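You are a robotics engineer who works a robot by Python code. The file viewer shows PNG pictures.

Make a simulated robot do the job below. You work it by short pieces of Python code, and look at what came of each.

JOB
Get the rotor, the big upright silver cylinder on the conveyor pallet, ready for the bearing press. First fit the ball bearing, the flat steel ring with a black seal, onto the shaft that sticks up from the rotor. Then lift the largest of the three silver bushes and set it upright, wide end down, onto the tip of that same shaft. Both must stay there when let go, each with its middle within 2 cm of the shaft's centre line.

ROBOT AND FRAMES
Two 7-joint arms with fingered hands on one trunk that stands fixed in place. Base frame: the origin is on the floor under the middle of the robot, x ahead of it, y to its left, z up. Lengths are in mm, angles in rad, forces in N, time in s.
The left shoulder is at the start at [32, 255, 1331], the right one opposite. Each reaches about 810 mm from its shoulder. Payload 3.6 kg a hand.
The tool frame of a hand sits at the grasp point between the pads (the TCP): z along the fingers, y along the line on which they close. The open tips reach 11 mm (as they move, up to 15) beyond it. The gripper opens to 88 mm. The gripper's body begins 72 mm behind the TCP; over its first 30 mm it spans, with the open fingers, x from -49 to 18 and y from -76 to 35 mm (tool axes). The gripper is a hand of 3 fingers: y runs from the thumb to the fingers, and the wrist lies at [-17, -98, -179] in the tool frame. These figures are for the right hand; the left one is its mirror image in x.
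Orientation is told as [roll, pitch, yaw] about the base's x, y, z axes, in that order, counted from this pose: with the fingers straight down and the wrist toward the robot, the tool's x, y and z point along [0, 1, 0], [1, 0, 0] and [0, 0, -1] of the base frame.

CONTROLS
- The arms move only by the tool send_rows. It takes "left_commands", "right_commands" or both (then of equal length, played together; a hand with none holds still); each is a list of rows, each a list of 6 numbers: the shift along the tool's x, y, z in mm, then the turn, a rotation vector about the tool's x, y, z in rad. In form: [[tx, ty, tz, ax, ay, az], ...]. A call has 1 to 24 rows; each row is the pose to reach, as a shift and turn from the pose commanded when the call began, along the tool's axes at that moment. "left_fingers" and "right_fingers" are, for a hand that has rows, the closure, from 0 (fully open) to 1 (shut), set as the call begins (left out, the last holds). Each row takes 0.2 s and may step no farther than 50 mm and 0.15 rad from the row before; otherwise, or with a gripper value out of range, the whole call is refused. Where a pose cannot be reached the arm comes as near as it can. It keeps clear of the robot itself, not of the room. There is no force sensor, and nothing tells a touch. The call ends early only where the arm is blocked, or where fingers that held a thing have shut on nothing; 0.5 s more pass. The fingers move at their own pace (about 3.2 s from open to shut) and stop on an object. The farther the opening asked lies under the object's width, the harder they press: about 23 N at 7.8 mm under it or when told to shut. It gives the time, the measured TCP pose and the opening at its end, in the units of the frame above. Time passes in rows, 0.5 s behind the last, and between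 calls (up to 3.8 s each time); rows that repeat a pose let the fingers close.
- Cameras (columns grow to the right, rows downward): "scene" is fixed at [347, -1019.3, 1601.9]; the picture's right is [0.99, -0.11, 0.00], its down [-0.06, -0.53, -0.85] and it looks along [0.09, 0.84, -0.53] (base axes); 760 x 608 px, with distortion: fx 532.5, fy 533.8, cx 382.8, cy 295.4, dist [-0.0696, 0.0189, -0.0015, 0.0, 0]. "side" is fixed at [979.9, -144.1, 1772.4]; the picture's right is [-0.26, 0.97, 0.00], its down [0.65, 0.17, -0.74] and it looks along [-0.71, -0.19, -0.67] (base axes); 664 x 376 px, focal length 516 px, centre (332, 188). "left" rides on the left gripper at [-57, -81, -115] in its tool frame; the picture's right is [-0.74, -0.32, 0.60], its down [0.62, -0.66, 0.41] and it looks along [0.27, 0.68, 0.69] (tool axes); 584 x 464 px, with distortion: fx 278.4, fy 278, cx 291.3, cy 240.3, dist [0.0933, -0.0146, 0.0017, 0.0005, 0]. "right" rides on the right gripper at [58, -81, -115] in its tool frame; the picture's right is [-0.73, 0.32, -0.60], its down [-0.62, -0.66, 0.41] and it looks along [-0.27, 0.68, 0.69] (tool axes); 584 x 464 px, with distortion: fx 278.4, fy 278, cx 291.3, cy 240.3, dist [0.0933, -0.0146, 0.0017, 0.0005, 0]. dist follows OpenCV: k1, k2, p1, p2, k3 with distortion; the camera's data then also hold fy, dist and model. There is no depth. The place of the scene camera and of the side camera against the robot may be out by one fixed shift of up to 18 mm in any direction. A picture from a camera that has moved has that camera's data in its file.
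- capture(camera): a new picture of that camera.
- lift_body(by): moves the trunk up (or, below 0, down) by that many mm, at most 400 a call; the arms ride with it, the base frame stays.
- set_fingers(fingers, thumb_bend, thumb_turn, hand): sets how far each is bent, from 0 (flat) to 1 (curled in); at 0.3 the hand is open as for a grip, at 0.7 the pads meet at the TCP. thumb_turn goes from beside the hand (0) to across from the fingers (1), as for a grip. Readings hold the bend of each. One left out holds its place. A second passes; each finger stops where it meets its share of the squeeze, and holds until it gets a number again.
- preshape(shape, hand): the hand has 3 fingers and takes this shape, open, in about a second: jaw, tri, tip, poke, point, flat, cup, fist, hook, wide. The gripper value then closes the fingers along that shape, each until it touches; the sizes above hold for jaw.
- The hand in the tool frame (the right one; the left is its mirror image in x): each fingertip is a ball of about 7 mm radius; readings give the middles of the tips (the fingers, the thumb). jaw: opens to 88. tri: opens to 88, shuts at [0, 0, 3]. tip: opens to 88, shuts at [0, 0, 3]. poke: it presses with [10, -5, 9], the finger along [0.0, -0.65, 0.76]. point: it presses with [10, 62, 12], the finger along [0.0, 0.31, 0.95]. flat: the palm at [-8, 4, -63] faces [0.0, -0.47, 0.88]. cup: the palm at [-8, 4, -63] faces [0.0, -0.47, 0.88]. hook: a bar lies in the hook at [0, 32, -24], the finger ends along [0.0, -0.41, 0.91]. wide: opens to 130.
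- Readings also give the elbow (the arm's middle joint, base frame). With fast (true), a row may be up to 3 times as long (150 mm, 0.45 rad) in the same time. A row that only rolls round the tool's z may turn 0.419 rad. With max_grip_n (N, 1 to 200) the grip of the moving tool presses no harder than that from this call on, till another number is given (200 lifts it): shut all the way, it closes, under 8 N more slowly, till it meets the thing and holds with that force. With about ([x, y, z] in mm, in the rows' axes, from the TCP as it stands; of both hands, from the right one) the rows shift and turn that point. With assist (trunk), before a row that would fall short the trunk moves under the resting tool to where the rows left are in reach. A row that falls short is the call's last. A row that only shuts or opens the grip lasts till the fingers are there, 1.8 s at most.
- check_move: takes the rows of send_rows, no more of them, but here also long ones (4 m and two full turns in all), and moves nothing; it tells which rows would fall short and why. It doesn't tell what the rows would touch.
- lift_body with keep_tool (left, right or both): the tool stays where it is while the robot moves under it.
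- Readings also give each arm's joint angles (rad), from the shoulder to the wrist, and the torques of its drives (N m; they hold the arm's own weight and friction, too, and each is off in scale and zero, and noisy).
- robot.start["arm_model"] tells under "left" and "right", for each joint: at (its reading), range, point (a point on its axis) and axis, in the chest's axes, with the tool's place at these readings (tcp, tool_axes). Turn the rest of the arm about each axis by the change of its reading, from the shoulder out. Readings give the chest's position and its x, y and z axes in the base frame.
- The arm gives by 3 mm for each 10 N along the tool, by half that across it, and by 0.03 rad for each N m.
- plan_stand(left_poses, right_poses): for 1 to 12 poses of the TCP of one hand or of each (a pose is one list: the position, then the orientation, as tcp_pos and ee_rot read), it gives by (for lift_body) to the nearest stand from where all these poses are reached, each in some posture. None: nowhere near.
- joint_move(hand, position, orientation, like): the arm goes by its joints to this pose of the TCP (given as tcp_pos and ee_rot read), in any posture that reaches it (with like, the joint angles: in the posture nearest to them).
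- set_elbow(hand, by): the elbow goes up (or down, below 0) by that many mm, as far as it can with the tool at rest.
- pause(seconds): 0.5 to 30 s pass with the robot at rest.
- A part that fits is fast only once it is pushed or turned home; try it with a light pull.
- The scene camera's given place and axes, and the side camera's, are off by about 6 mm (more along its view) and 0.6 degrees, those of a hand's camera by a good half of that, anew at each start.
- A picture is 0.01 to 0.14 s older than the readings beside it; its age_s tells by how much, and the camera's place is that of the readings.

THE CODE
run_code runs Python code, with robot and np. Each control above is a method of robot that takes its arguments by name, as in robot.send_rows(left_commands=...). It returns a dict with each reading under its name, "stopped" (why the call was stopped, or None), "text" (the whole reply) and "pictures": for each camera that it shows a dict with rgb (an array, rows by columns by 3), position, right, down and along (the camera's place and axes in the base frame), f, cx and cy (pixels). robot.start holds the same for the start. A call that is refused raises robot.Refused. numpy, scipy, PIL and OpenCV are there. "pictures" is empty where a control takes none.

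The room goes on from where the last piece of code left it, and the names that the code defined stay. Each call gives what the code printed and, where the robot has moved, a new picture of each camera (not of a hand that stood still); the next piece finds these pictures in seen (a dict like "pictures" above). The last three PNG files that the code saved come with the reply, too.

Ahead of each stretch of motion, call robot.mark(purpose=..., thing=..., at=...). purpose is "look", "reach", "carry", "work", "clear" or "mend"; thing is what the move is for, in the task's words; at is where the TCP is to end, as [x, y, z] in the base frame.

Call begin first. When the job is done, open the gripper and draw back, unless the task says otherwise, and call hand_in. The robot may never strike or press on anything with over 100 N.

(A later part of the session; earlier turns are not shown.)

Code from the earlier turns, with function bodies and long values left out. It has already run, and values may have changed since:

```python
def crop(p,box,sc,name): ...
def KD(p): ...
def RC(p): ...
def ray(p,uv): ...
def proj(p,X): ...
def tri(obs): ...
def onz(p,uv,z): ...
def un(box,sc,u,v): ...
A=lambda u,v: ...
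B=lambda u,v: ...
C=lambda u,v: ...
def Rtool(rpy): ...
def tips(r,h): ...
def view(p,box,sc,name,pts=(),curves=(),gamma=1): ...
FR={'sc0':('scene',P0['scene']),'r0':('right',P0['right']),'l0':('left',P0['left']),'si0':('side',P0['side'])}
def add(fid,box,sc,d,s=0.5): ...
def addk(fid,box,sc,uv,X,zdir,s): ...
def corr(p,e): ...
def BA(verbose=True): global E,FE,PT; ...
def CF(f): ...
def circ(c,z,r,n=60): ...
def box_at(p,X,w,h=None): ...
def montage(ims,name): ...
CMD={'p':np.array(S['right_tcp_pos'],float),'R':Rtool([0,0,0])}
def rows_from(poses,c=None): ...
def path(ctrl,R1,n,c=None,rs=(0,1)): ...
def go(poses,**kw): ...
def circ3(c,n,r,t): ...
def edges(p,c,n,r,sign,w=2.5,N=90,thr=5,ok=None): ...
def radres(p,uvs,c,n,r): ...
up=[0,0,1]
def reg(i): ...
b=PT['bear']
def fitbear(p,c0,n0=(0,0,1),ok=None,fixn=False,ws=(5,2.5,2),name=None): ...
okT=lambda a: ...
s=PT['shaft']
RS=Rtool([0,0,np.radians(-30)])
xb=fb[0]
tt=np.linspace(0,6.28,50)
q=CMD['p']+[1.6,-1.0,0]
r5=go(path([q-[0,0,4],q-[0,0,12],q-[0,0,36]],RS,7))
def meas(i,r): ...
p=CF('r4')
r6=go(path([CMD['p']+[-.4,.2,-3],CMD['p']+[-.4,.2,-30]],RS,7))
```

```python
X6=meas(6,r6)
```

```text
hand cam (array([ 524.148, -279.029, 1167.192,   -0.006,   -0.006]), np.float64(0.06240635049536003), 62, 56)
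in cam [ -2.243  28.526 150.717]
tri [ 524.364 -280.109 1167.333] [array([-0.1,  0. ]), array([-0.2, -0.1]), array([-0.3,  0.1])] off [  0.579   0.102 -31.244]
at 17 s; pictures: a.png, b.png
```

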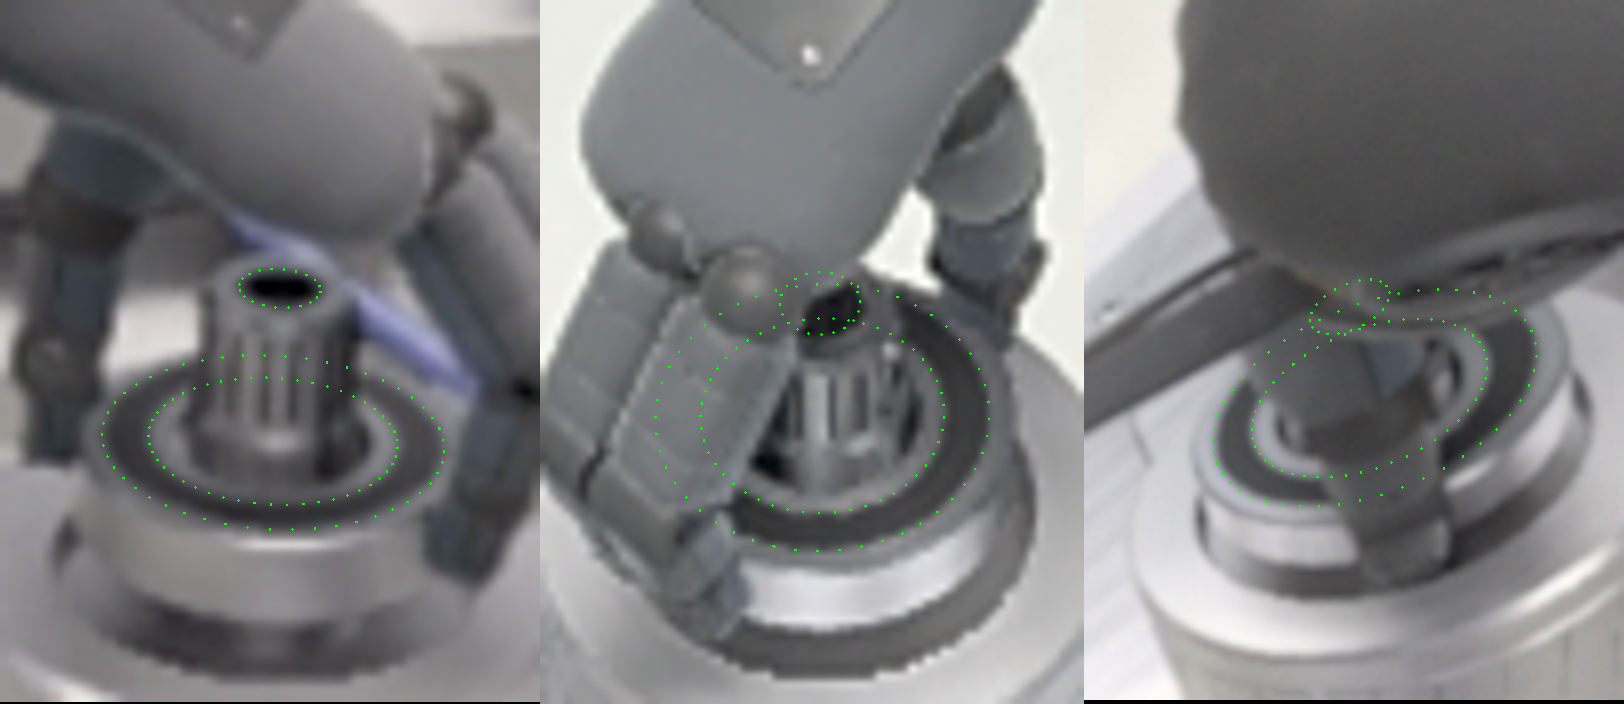

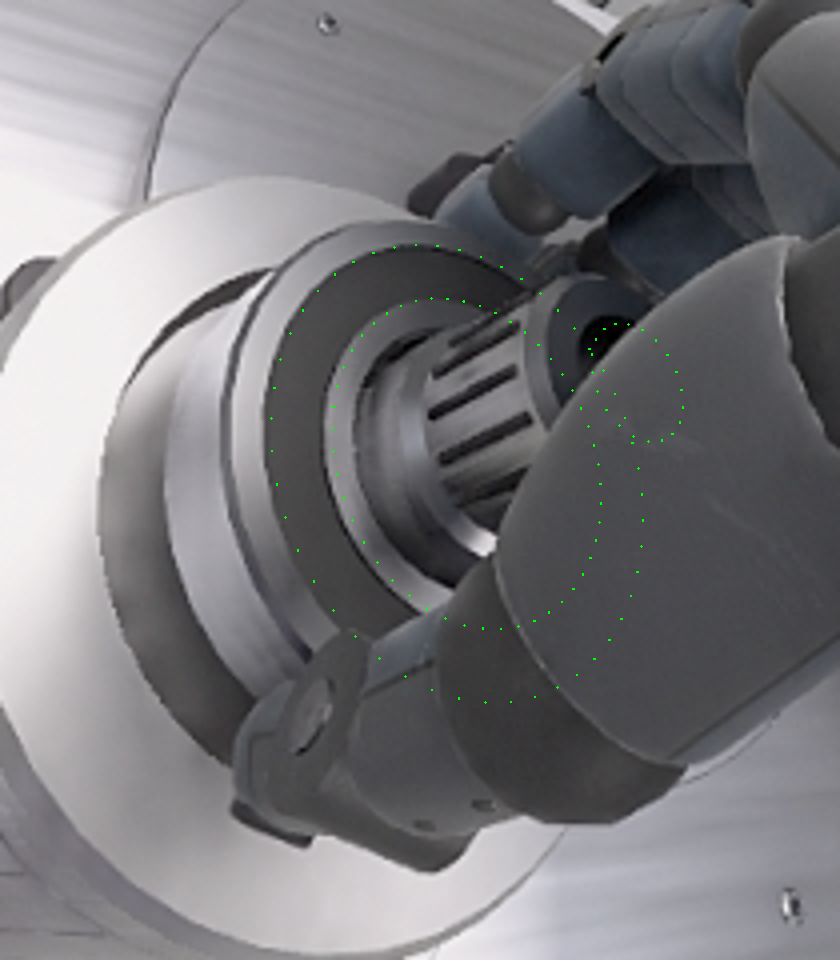

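```python
robot.mark(purpose='work',thing='ball bearing',at=[524.8,-280,1159])
r7=go(path([CMD['p']+[-.3,0,-3]],RS,3))
```

```text
stopped None cmd [ 524.684 -281.011 1157.   ]
  t 17.9
  right_tcp_pos [523.5, -279.2, 1159.0]
  right_ee_rot [0.001, -0.001, -0.528]
  right_opening 63.9
  right_shape jaw
  right_bend [0.4, 0.43, 0.99]
  right_fingertips [[9.9, 39.5, 3.0], [-9.1, 39.7, 2.8], [0.5, -39.0, 3.2]]
  right_joint angles [1.265, 0.819, -1.108, 1.908, 0.754, -1.77, 1.384]
  right_joint torques [12.67, 1.79, 7.27, 0.98, -0.78, 0.29, 0.08]
  right_elbow [256.9, -464.9, 1268.4]
  chest position [15.3, -0.4, 1330.3]
at 18 s; pictures: scene, right, side
```

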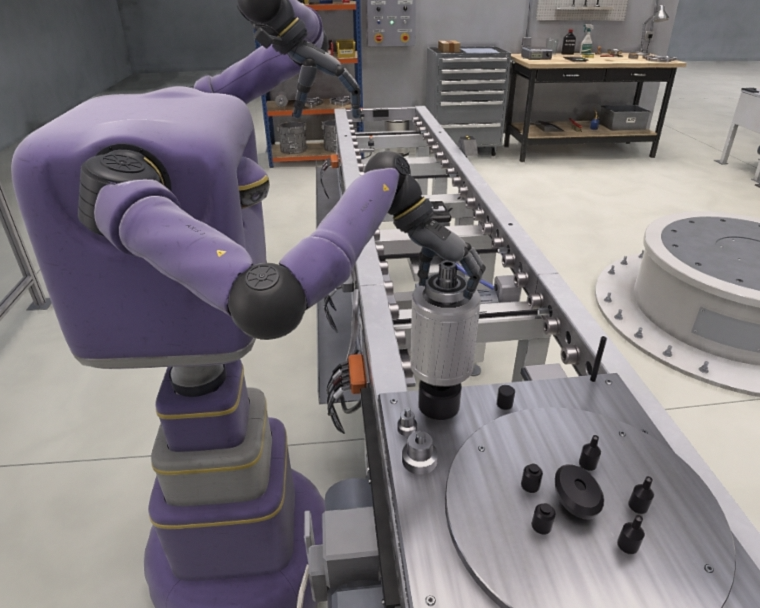

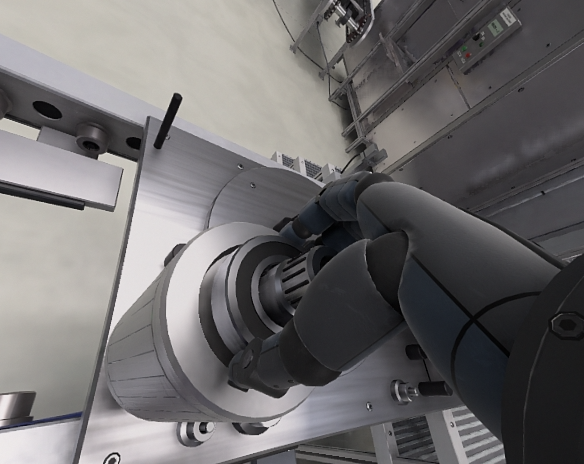

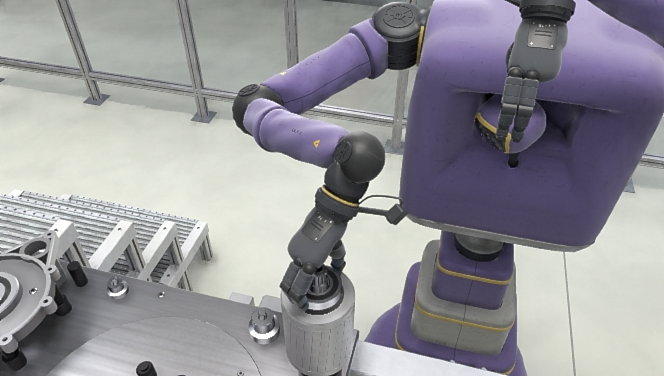

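```python
X7=meas(7,r7)
```

```text
hand cam (array([ 523.516, -278.637, 1161.612,   -0.004,   -0.004]), np.float64(0.05786975051000276), 61, 57)
in cam [ -2.225  28.523 150.657]
tri [ 523.943 -279.468 1163.915] [array([0., 0.]), array([-0.1, -0.1]), array([-0.2,  0.2])] off [  0.159   0.743 -34.662]
at 18 s; pictures: a.png, b.png
```

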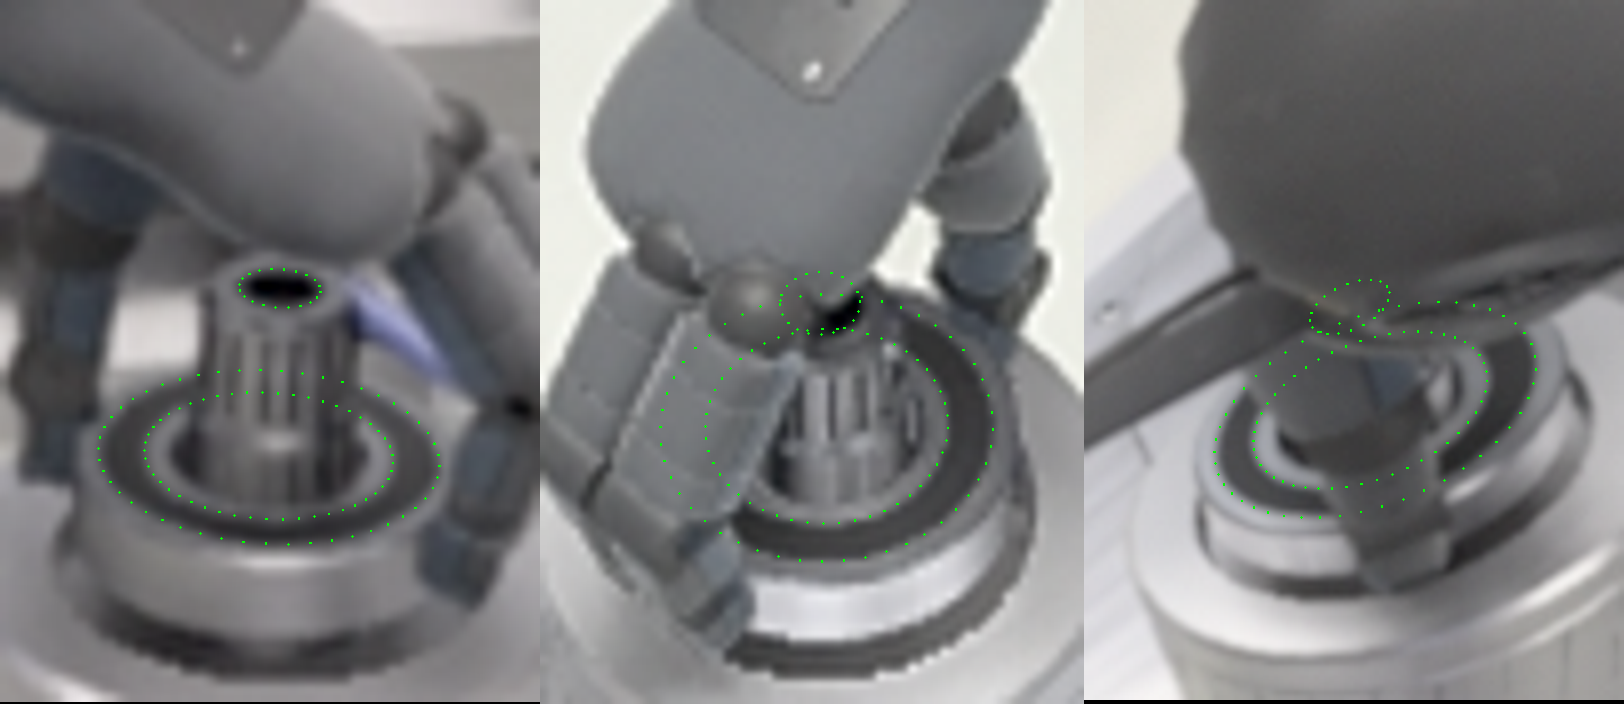

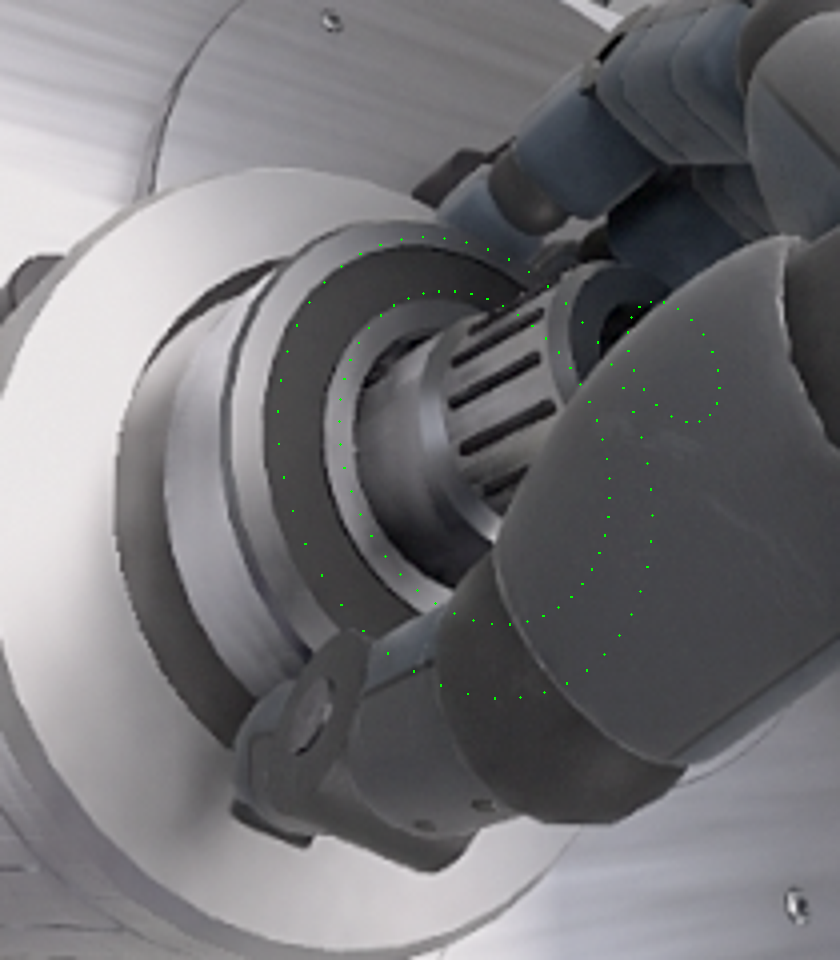

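```python
cs=[circ(s,1150.5,16,36),circ(s,1146.5,20,36),circ(s,1132,20,36)]
montage([view(CF(f),box_at(CF(f),s-[0,0,50],w),sc,None,curves=cs,gamma=.9) for f,w,sc in(('sc0',17,14),('si0',20,12),('r0',30,8))],'a.png')
view(CF('r4'),box_at(CF('r4'),s-[0,0,50],40),12,'b.png',curves=cs)
cb=[circ(b,b[2]-1,35.6),circ(b,b[2]-15,35.6),circ(b,b[2]-1,17.3),circ(b,b[2]-15,17.3)]
view(CF('r1'),(160,240,300,390),7,'c.png',[b],cb)
```

```text
at 18 s; pictures: a.png, b.png, c.png
```

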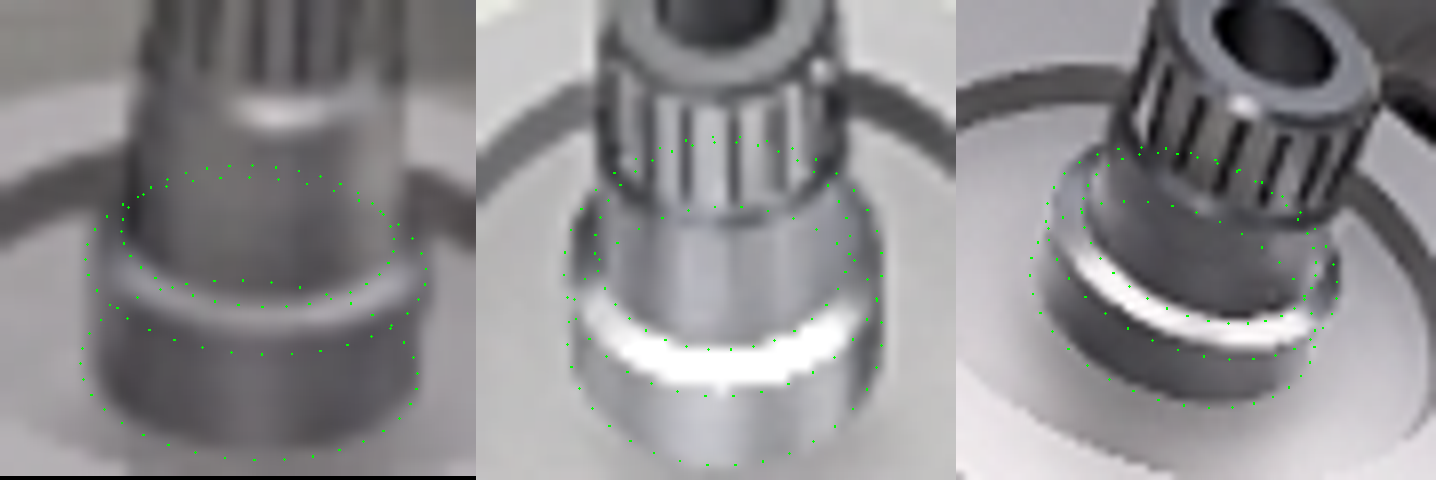

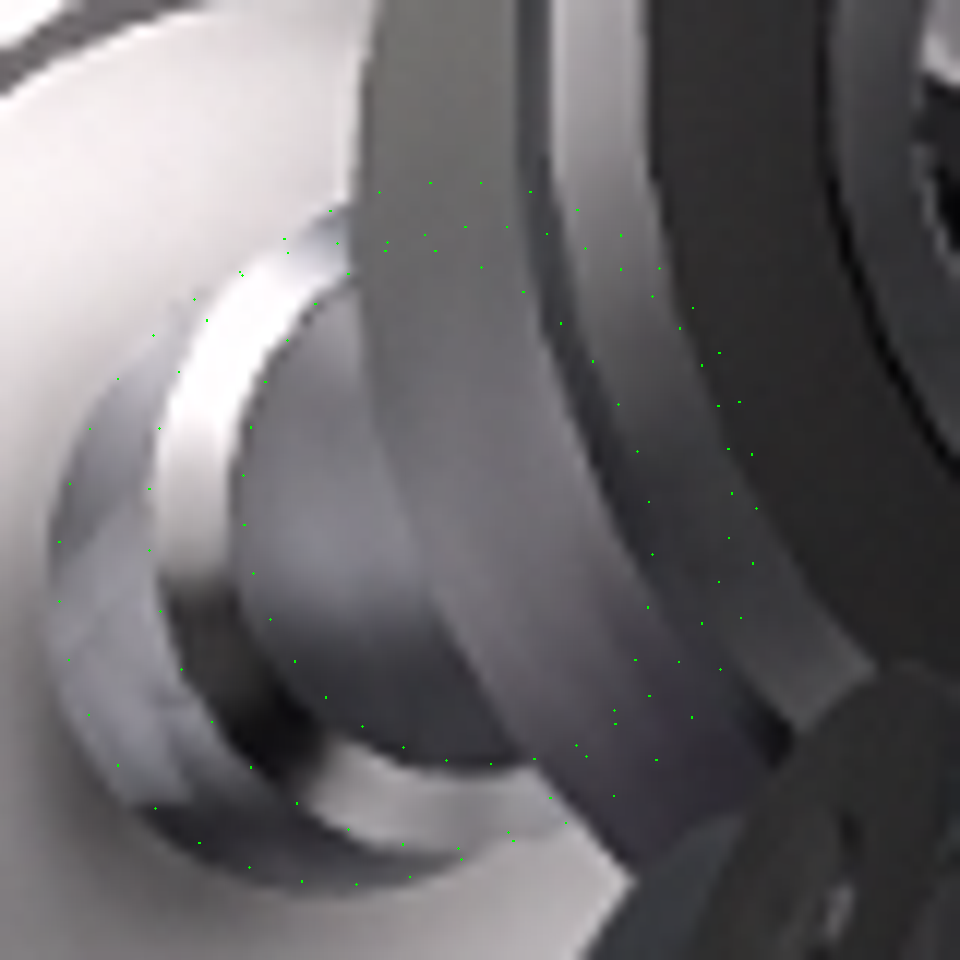

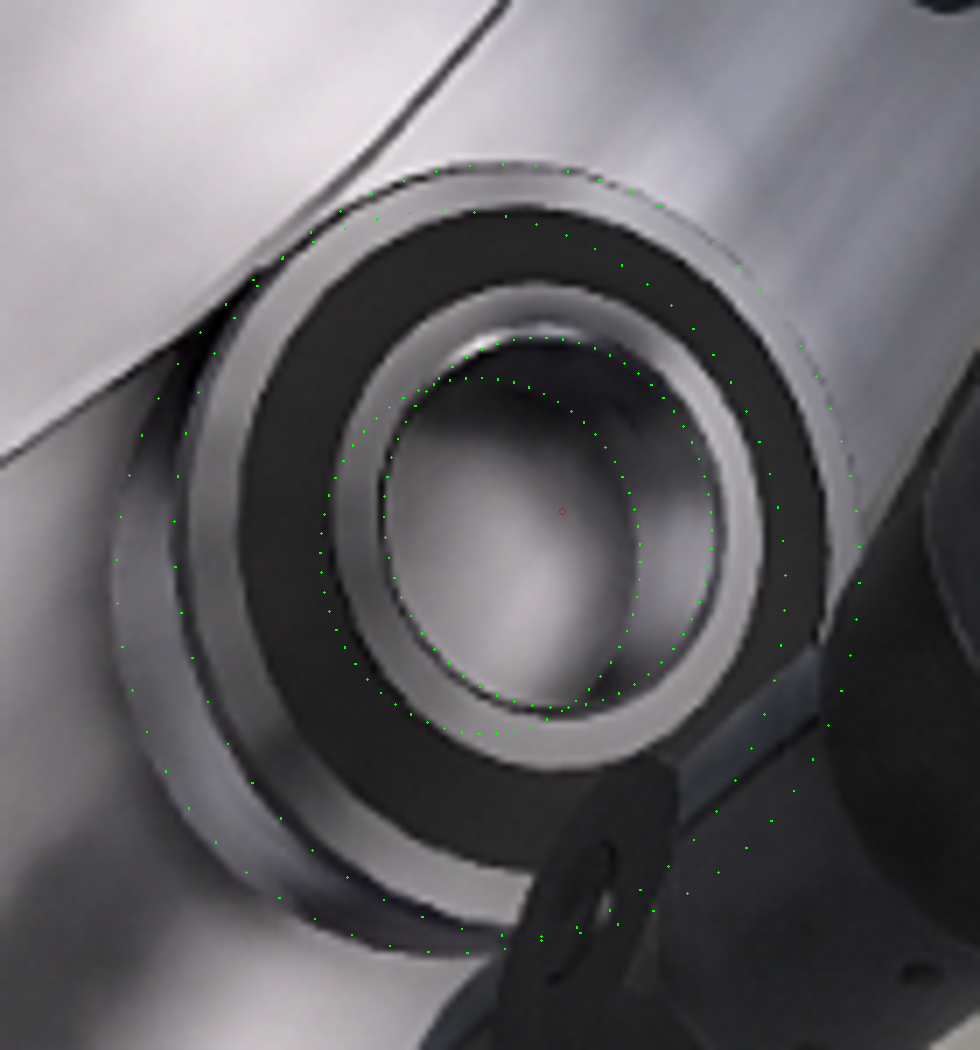

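```python
u=PT['bush'];RU=Rtool([0,0,np.radians(-10)])
robot.mark(purpose='clear',thing='ball bearing',at=[524.5,-281,1222])
q=CMD['p'].copy()
ps=[(q,RS)]*3+path([q+[0,0,64]],RS,6)
r8=go(ps,right_fingers=0.0)
```

```text
stopped None cmd [ 524.684 -281.011 1221.   ]
  t 21.6
  right_tcp_pos [523.8, -278.8, 1223.1]
  right_ee_rot [0.001, -0.001, -0.528]
  right_opening 82.8
  right_shape jaw
  right_bend [0.3, 0.34, 0.97]
  right_fingertips [[9.8, 50.9, 4.9], [-10.7, 50.4, 4.2], [-0.4, -52.5, 0.7]]
  right_joint angles [1.396, 0.792, -1.063, 1.88, 0.85, -1.874, 1.33]
  right_joint torques [11.31, 1.99, 6.37, 0.74, -0.54, 0.15, 0.12]
  right_elbow [267.9, -456.3, 1296.1]
  chest position [15.0, -0.2, 1330.0]
at 22 s; pictures: scene, right, side
```

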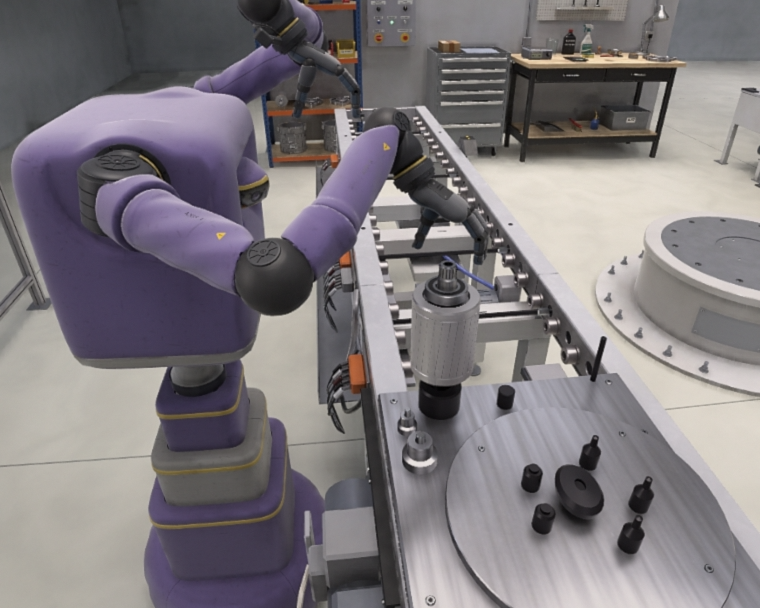

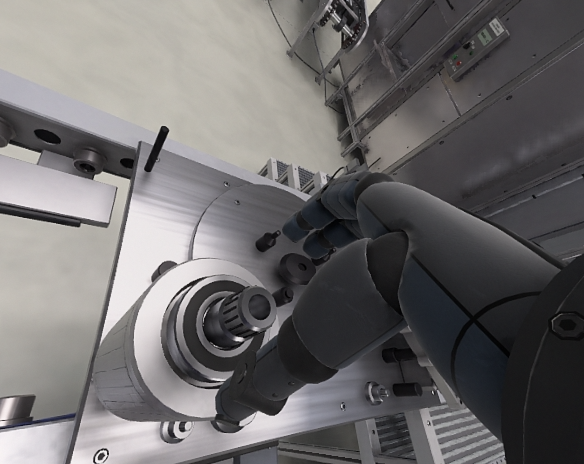

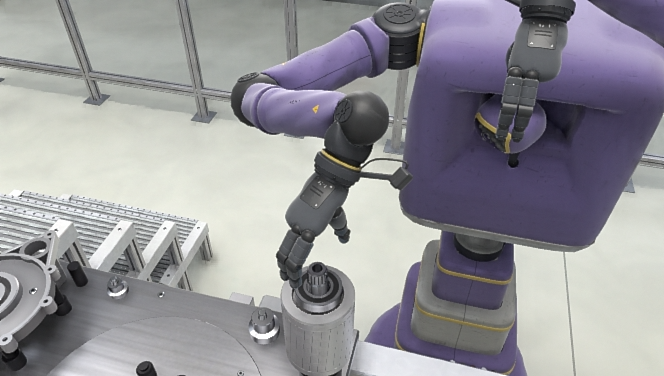

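```python
reg(8);FR['l8']=('left',robot.capture(camera='left')['pictures']['left'])
ob=[]
for f in('sc8','si8','l8'):
    x=fitbear(CF(f),X7,up,fixn=True,ws=(2,1.2,1.2))[0];ob.append((CF(f),proj(CF(f),x[:3])[0]))
X8,e=tri(ob);print(X8,e,X8-s)
print(fitbear(CF('r8'),X8,name='b.png'))
montage([view(CF(f),box_at(CF(f),s-[0,0,15],w,int(w*1.3)),sc,None,curves=[circ(X8,X8[2],30.85)],gamma=.7) for f,w,sc in(('sc8',30,9),('si8',34,8),('l8',54,5))],'a.png')
HP=[([58,-81,-115],28),([10,51,3],10),([0,-52,1],12),([18,35,-72],5),([18,-76,-100],8),([-17,-98,-179],50)]
def clear(ps,extra=()):
    out=[]
    for p,R in ps:
        m=1e9
        for h,rr in HP+list(extra):
            X=p+R@h;d=np.hypot(*(X[:2]-s[:2]))
            for R_,z in((57,1142),(36,1165),(16,1199)):
                m=min(m,np.hypot(max(d-R_,0),max(X[2]-z,0))-rr)
        out.append(m)
    return np.round(out)
ps=path([[500,-350,1250],[u[0]-5,u[1]-25,1240],[u[0],u[1]-5,1130],[u[0],u[1]-1,985]],RU,16,rs=(0,.55))
print(clear(ps));print(robot.check_move(right_commands=rows_from(ps+[(np.r_[u[:2],932],RU)]))['text'])
```

```text
[ 523.909 -279.843 1158.2  ] [array([ 0.2, -0.1]), array([-0.7, -0.4]), array([-0.7,  1. ])] [  0.125   0.368 -40.377]
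(array([ 524.291, -278.169, 1156.37 ,   -0.   ,   -0.004]), np.float64(0.06397879404827123), 100, 90)
[29. 31. 38. 51. 66. 77. 72. 65. 65. 66. 61. 58. 57. 57. 56. 56.]
every row is in reach
right fingertips at the last pose, as now bent (base frame): [[516.0, -407.0, 930.0], [512.0, -426.0, 930.0], [413.0, -399.0, 933.0]]
at 22 s; pictures: scene, side, b.png, a.png
```

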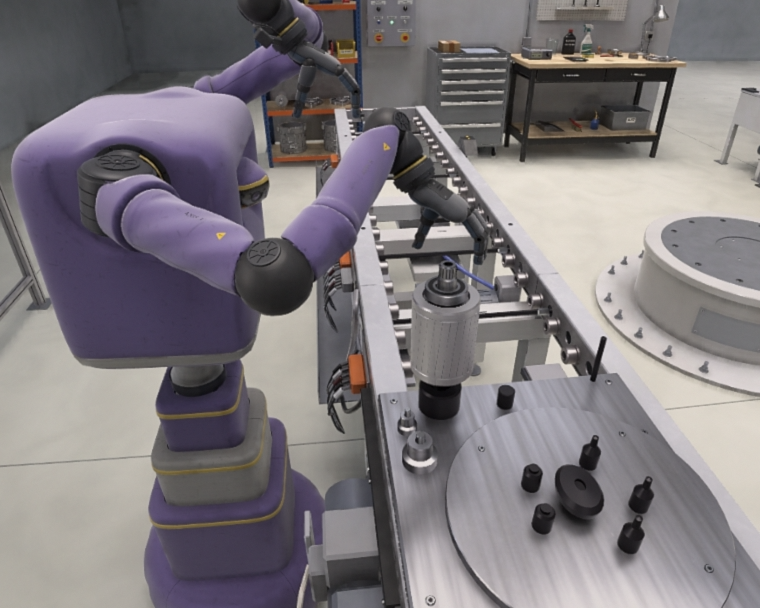

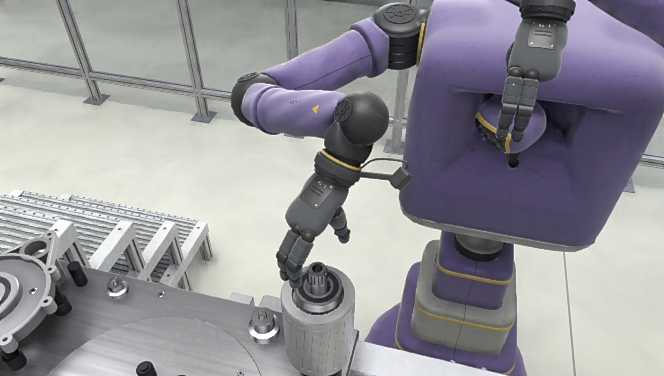

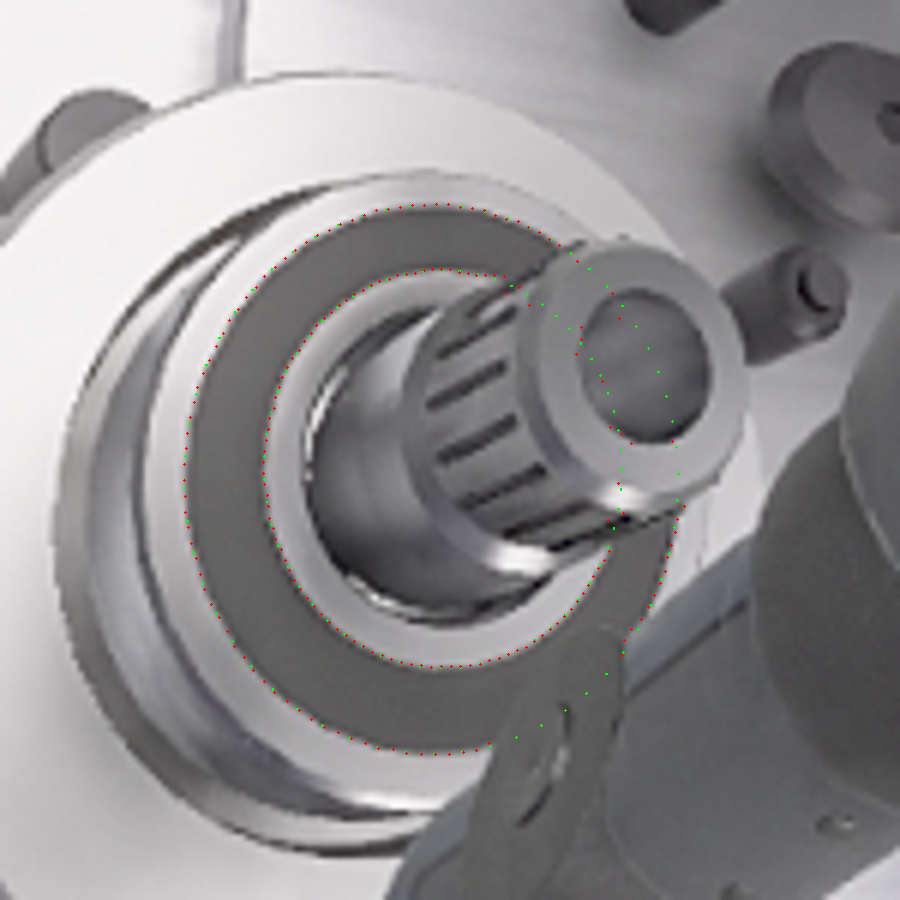

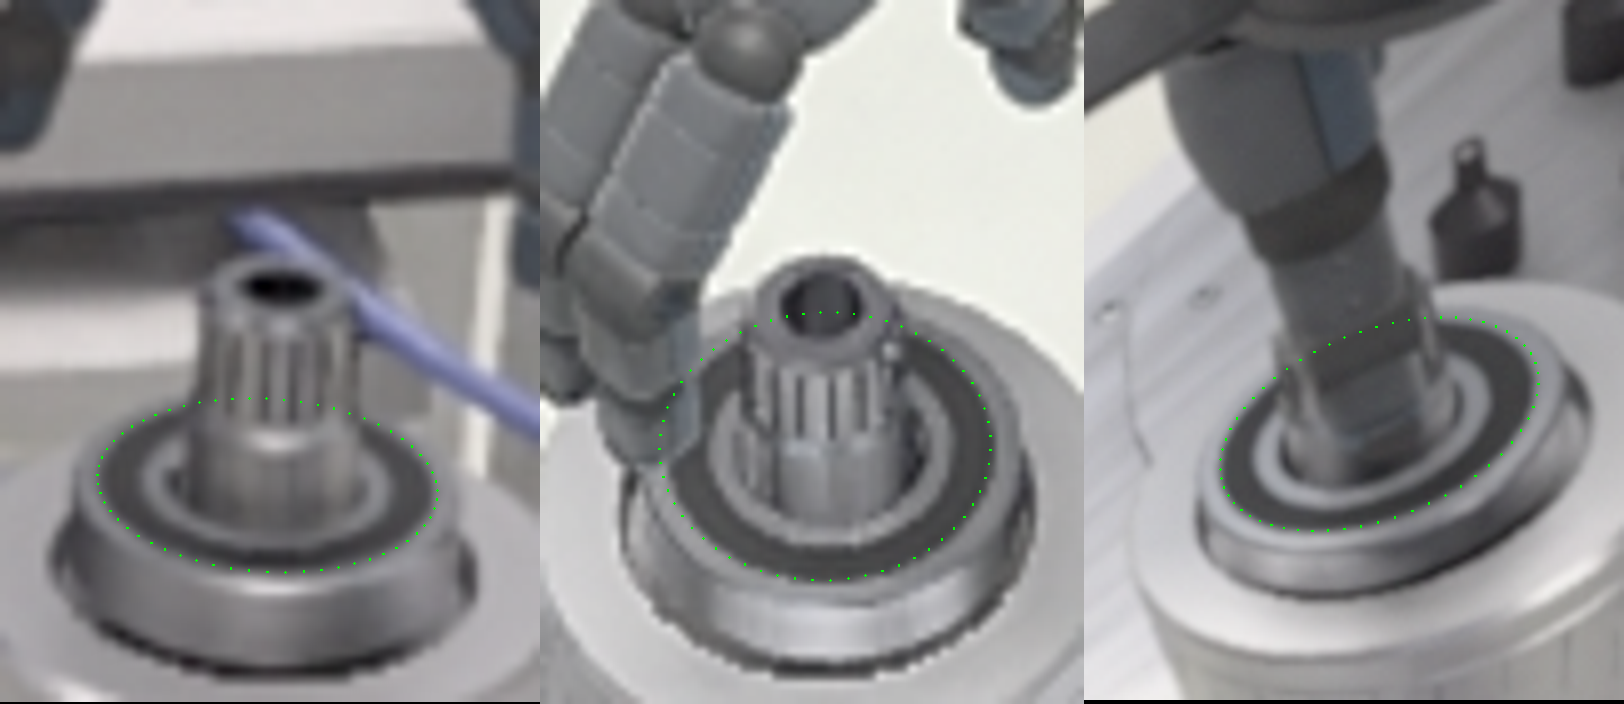

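```python
robot.mark(purpose='reach',thing='largest silver bush',at=[float(u[0]),float(u[1]),934])
ps=path([[500,-350,1240],[u[0]-3,u[1]-15,1230],[u[0],u[1]-3,1130],[u[0]+.3,u[1]-1,980]],RU,16,rs=(0,.55))
print(clear(ps))
r9=go(ps,right_fingers=0.2)
```

```text
[29. 30. 36. 49. 62. 71. 65. 60. 62. 62. 60. 57. 56. 56. 56. 56.]
stopped None cmd [ 465.278 -410.485  980.   ]
  t 25.1
  right_tcp_pos [464.7, -408.4, 983.4]
  right_ee_rot [0.005, -0.004, -0.174]
  right_opening 70.9
  right_shape jaw
  right_bend [0.38, 0.38, 0.98]
  right_fingertips [[10.0, 42.3, 2.9], [-9.8, 43.0, 3.5], [-0.4, -44.7, 3.2]]
  right_joint angles [0.82, 1.267, -1.203, 1.885, 0.641, -0.883, 1.093]
  right_joint torques [7.53, 7.75, 6.04, 1.48, -0.27, 0.27, 0.09]
  right_elbow [128.4, -545.7, 1254.1]
  chest position [14.4, -1.4, 1331.1]
at 25 s; pictures: scene, right, side
```

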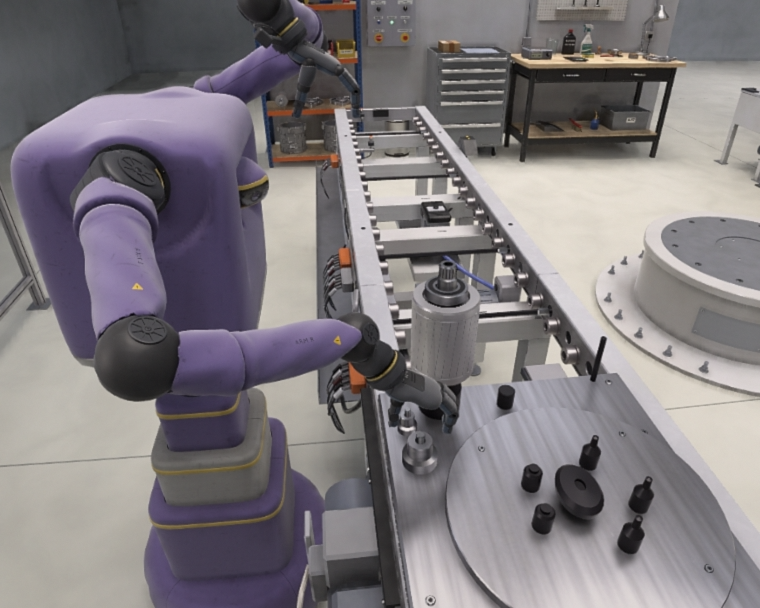

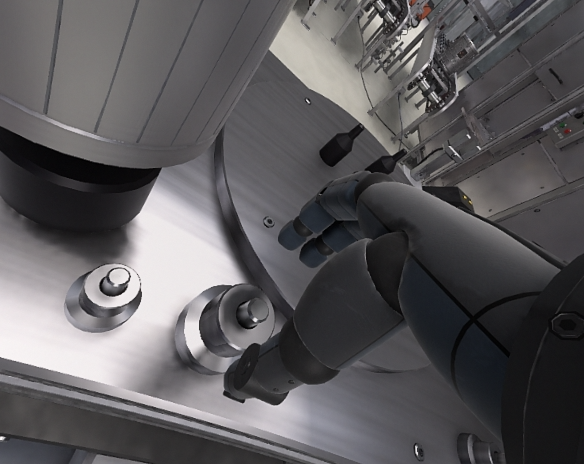

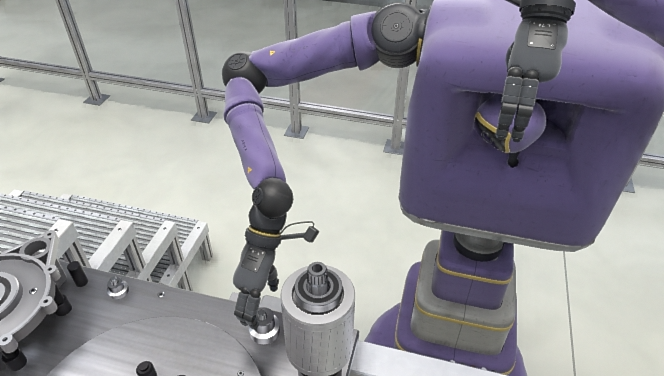

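```python
reg(9)
def bushc(X,n=(0,0,1)):
    n=np.array(n,float);n/=np.linalg.norm(n)
    return [circ3(X+h*n,n,rr,np.linspace(0,6.28,k)) for h,rr,k in((0,21,40),(10,7.5,16),(-26,21,40),(-34,29.5,50),(-52,29.5,50))]
view(CF('r9'),(150,220,340,420),5,'a.png',[u],bushc(u),gamma=.8)
montage([view(CF(f),box_at(CF(f),u,50),8,None,tips(r9,'right'),bushc(u),gamma=.7) for f in('sc9','si9')],'c.png')
```

```text
at 25 s; pictures: a.png, c.png
```

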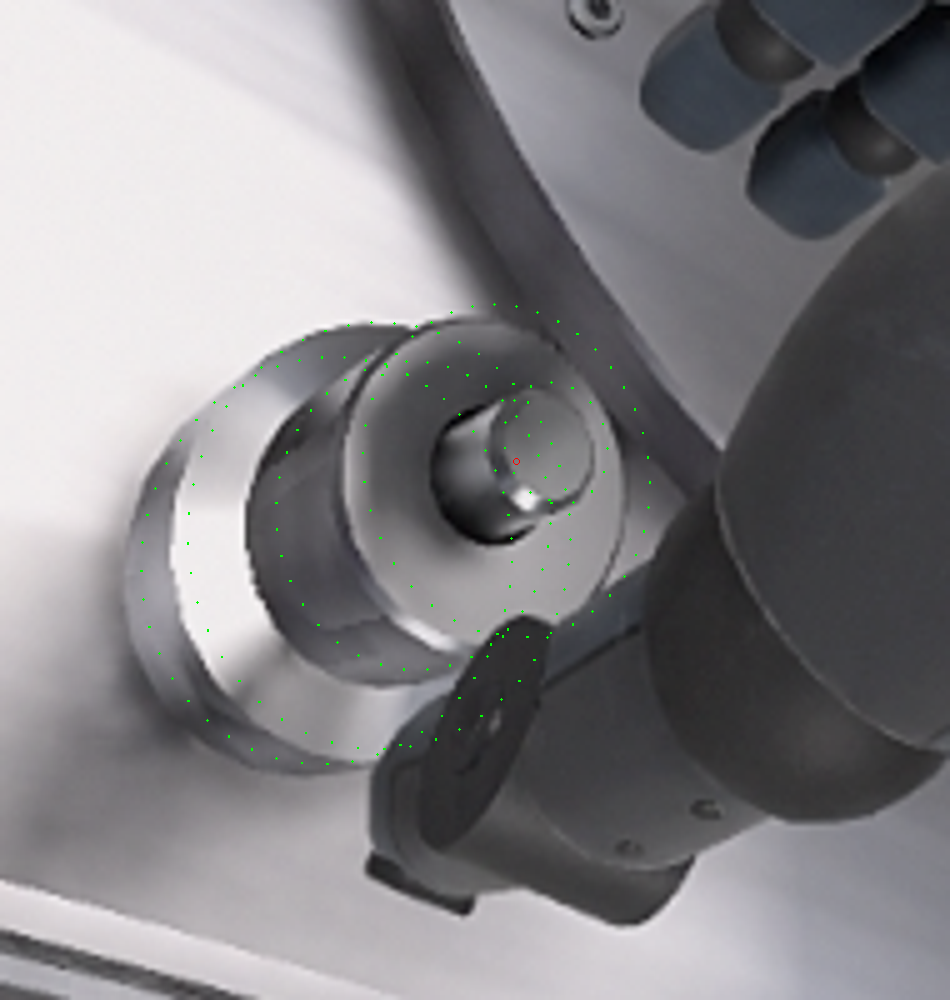

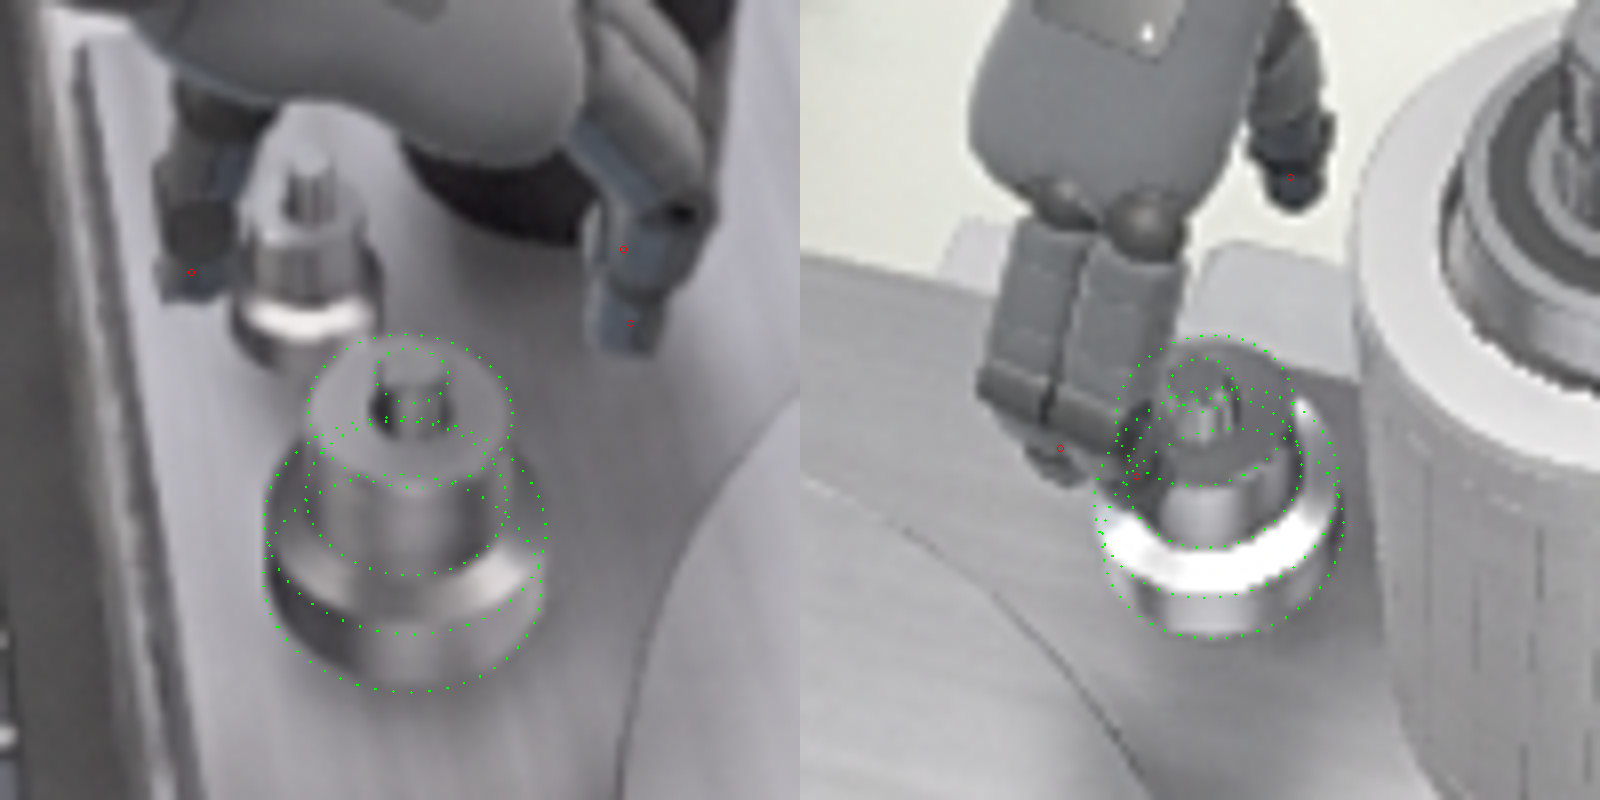

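```python
robot.mark(purpose='reach',thing='largest silver bush',at=[464.8,-409.2,931.5])
r10=go(path([[465.2,-410.6,929.2]],RU,6),right_fingers=0.3)
if not r10['stopped']:
    r10=go([(CMD['p'].copy(),RU)]*6,right_fingers=1.0)
```

```text
stopped None cmd [ 465.2 -410.6  929.2]
  t 26.8
  right_tcp_pos [463.5, -409.6, 931.2]
  right_ee_rot [0.005, -0.002, -0.174]
  right_opening 63.0
  right_shape jaw
  right_bend [0.42, 0.41, 0.99]
  right_fingertips [[10.3, 37.6, 3.8], [-9.8, 38.2, 3.8], [0.1, -38.9, 3.1]]
  right_joint angles [0.737, 1.196, -1.22, 1.777, 0.531, -0.796, 1.145]
  right_joint torques [7.23, 7.44, 6.28, 1.73, -0.37, 0.16, 0.12]
  right_elbow [131.1, -535.2, 1230.7]
  chest position [14.5, -1.4, 1331.1]
stopped None cmd [ 465.2 -410.6  929.2]
  t 29.9
  right_tcp_pos [463.8, -409.8, 930.9]
  right_ee_rot [0.005, -0.002, -0.172]
  right_opening 31.5
  right_shape jaw
  right_bend [0.55, 0.6, 1.0]
  right_fingertips [[9.6, 24.1, 3.2], [-10.0, 23.3, 3.2], [1.1, -25.8, 2.3]]
  right_joint angles [0.737, 1.194, -1.22, 1.775, 0.532, -0.794, 1.141]
  right_joint torques [7.35, 6.84, 6.02, 2.03, -0.19, 0.45, 0.15]
  right_elbow [130.2, -535.3, 1230.4]
  chest position [14.4, -1.5, 1331.1]
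at 30 s; pictures: scene, right, side
```

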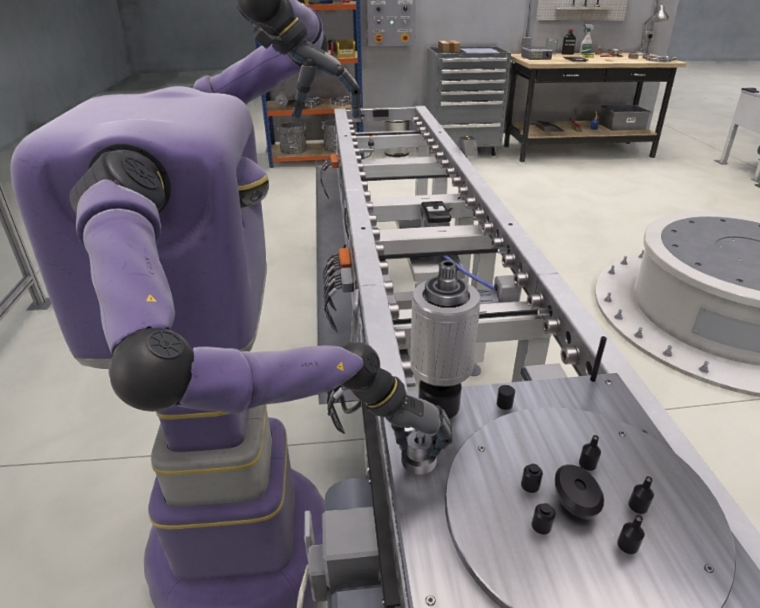

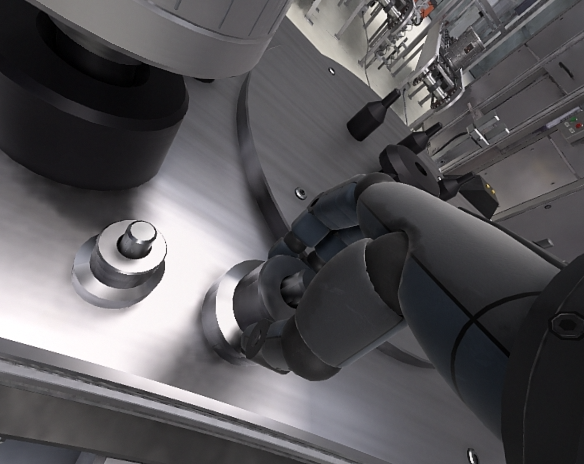

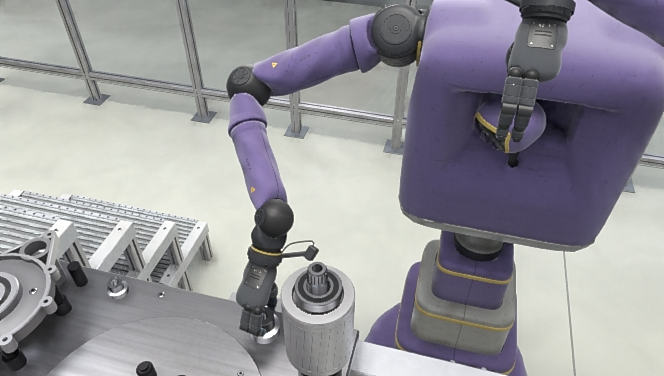

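```python
reg(10);print(tips(r10,'right'))
view(CF('r10'),(170,190,360,400),5,'a.png',[u],bushc(u),gamma=.6)
montage([view(CF(f),box_at(CF(f),u,50),8,None,tips(r10,'right'),bushc(u),gamma=.7) for f in('sc10','si10')],'c.png')
RV=Rtool([0,0,np.radians(-25)])
ps=path([[465,-411,1120],[460,-420,1320],[s[0],s[1]-30,1300],[s[0]+.5,s[1]-1.2,1257]],RV,24,rs=(.3,.95))
print(clear(ps,[([0,0,30],32)]));print(np.array([p for p,R in ps]).round());print(robot.check_move(right_commands=rows_from(ps))['text'])
```

```text
[[ 489.196 -404.452  927.796]
 [ 485.054 -423.626  927.697]
 [ 438.576 -404.29   928.554]]
[54. 54. 54. 54. 54. 54. 54. 54. 53. 52. 49. 46. 41. 42. 50. 53. 44. 34.
 24. 15.  8.  2. -2. -4.]
[[ 465. -411.  931.]
 [ 465. -411.  937.]
 [ 465. -411.  946.]
 [ 465. -411.  959.]
 [ 465. -411.  975.]
 [ 465. -411.  995.]
 [ 465. -411. 1017.]
 [ 465. -410. 1041.]
 [ 466. -410. 1067.]
 [ 466. -409. 1095.]
 [ 468. -407. 1123.]
 [ 469. -403. 1152.]
 [ 472. -399. 1181.]
 [ 476. -392. 1208.]
 [ 481. -382. 1234.]
 [ 488. -370. 1256.]
 [ 496. -354. 1272.]
 [ 505. -335. 1280.]
 [ 513. -318. 1280.]
 [ 519. -303. 1276.]
 [ 522. -293. 1269.]
 [ 524. -286. 1263.]
 [ 524. -283. 1259.]
 [ 524. -281. 1257.]]
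every row is in reach
right fingertips at the last pose, as now bent (base frame): [[549.0, -280.0, 1255.0], [541.0, -299.0, 1255.0], [500.0, -267.0, 1256.0]]
at 30 s; pictures: scene, side, a.png, c.png
```

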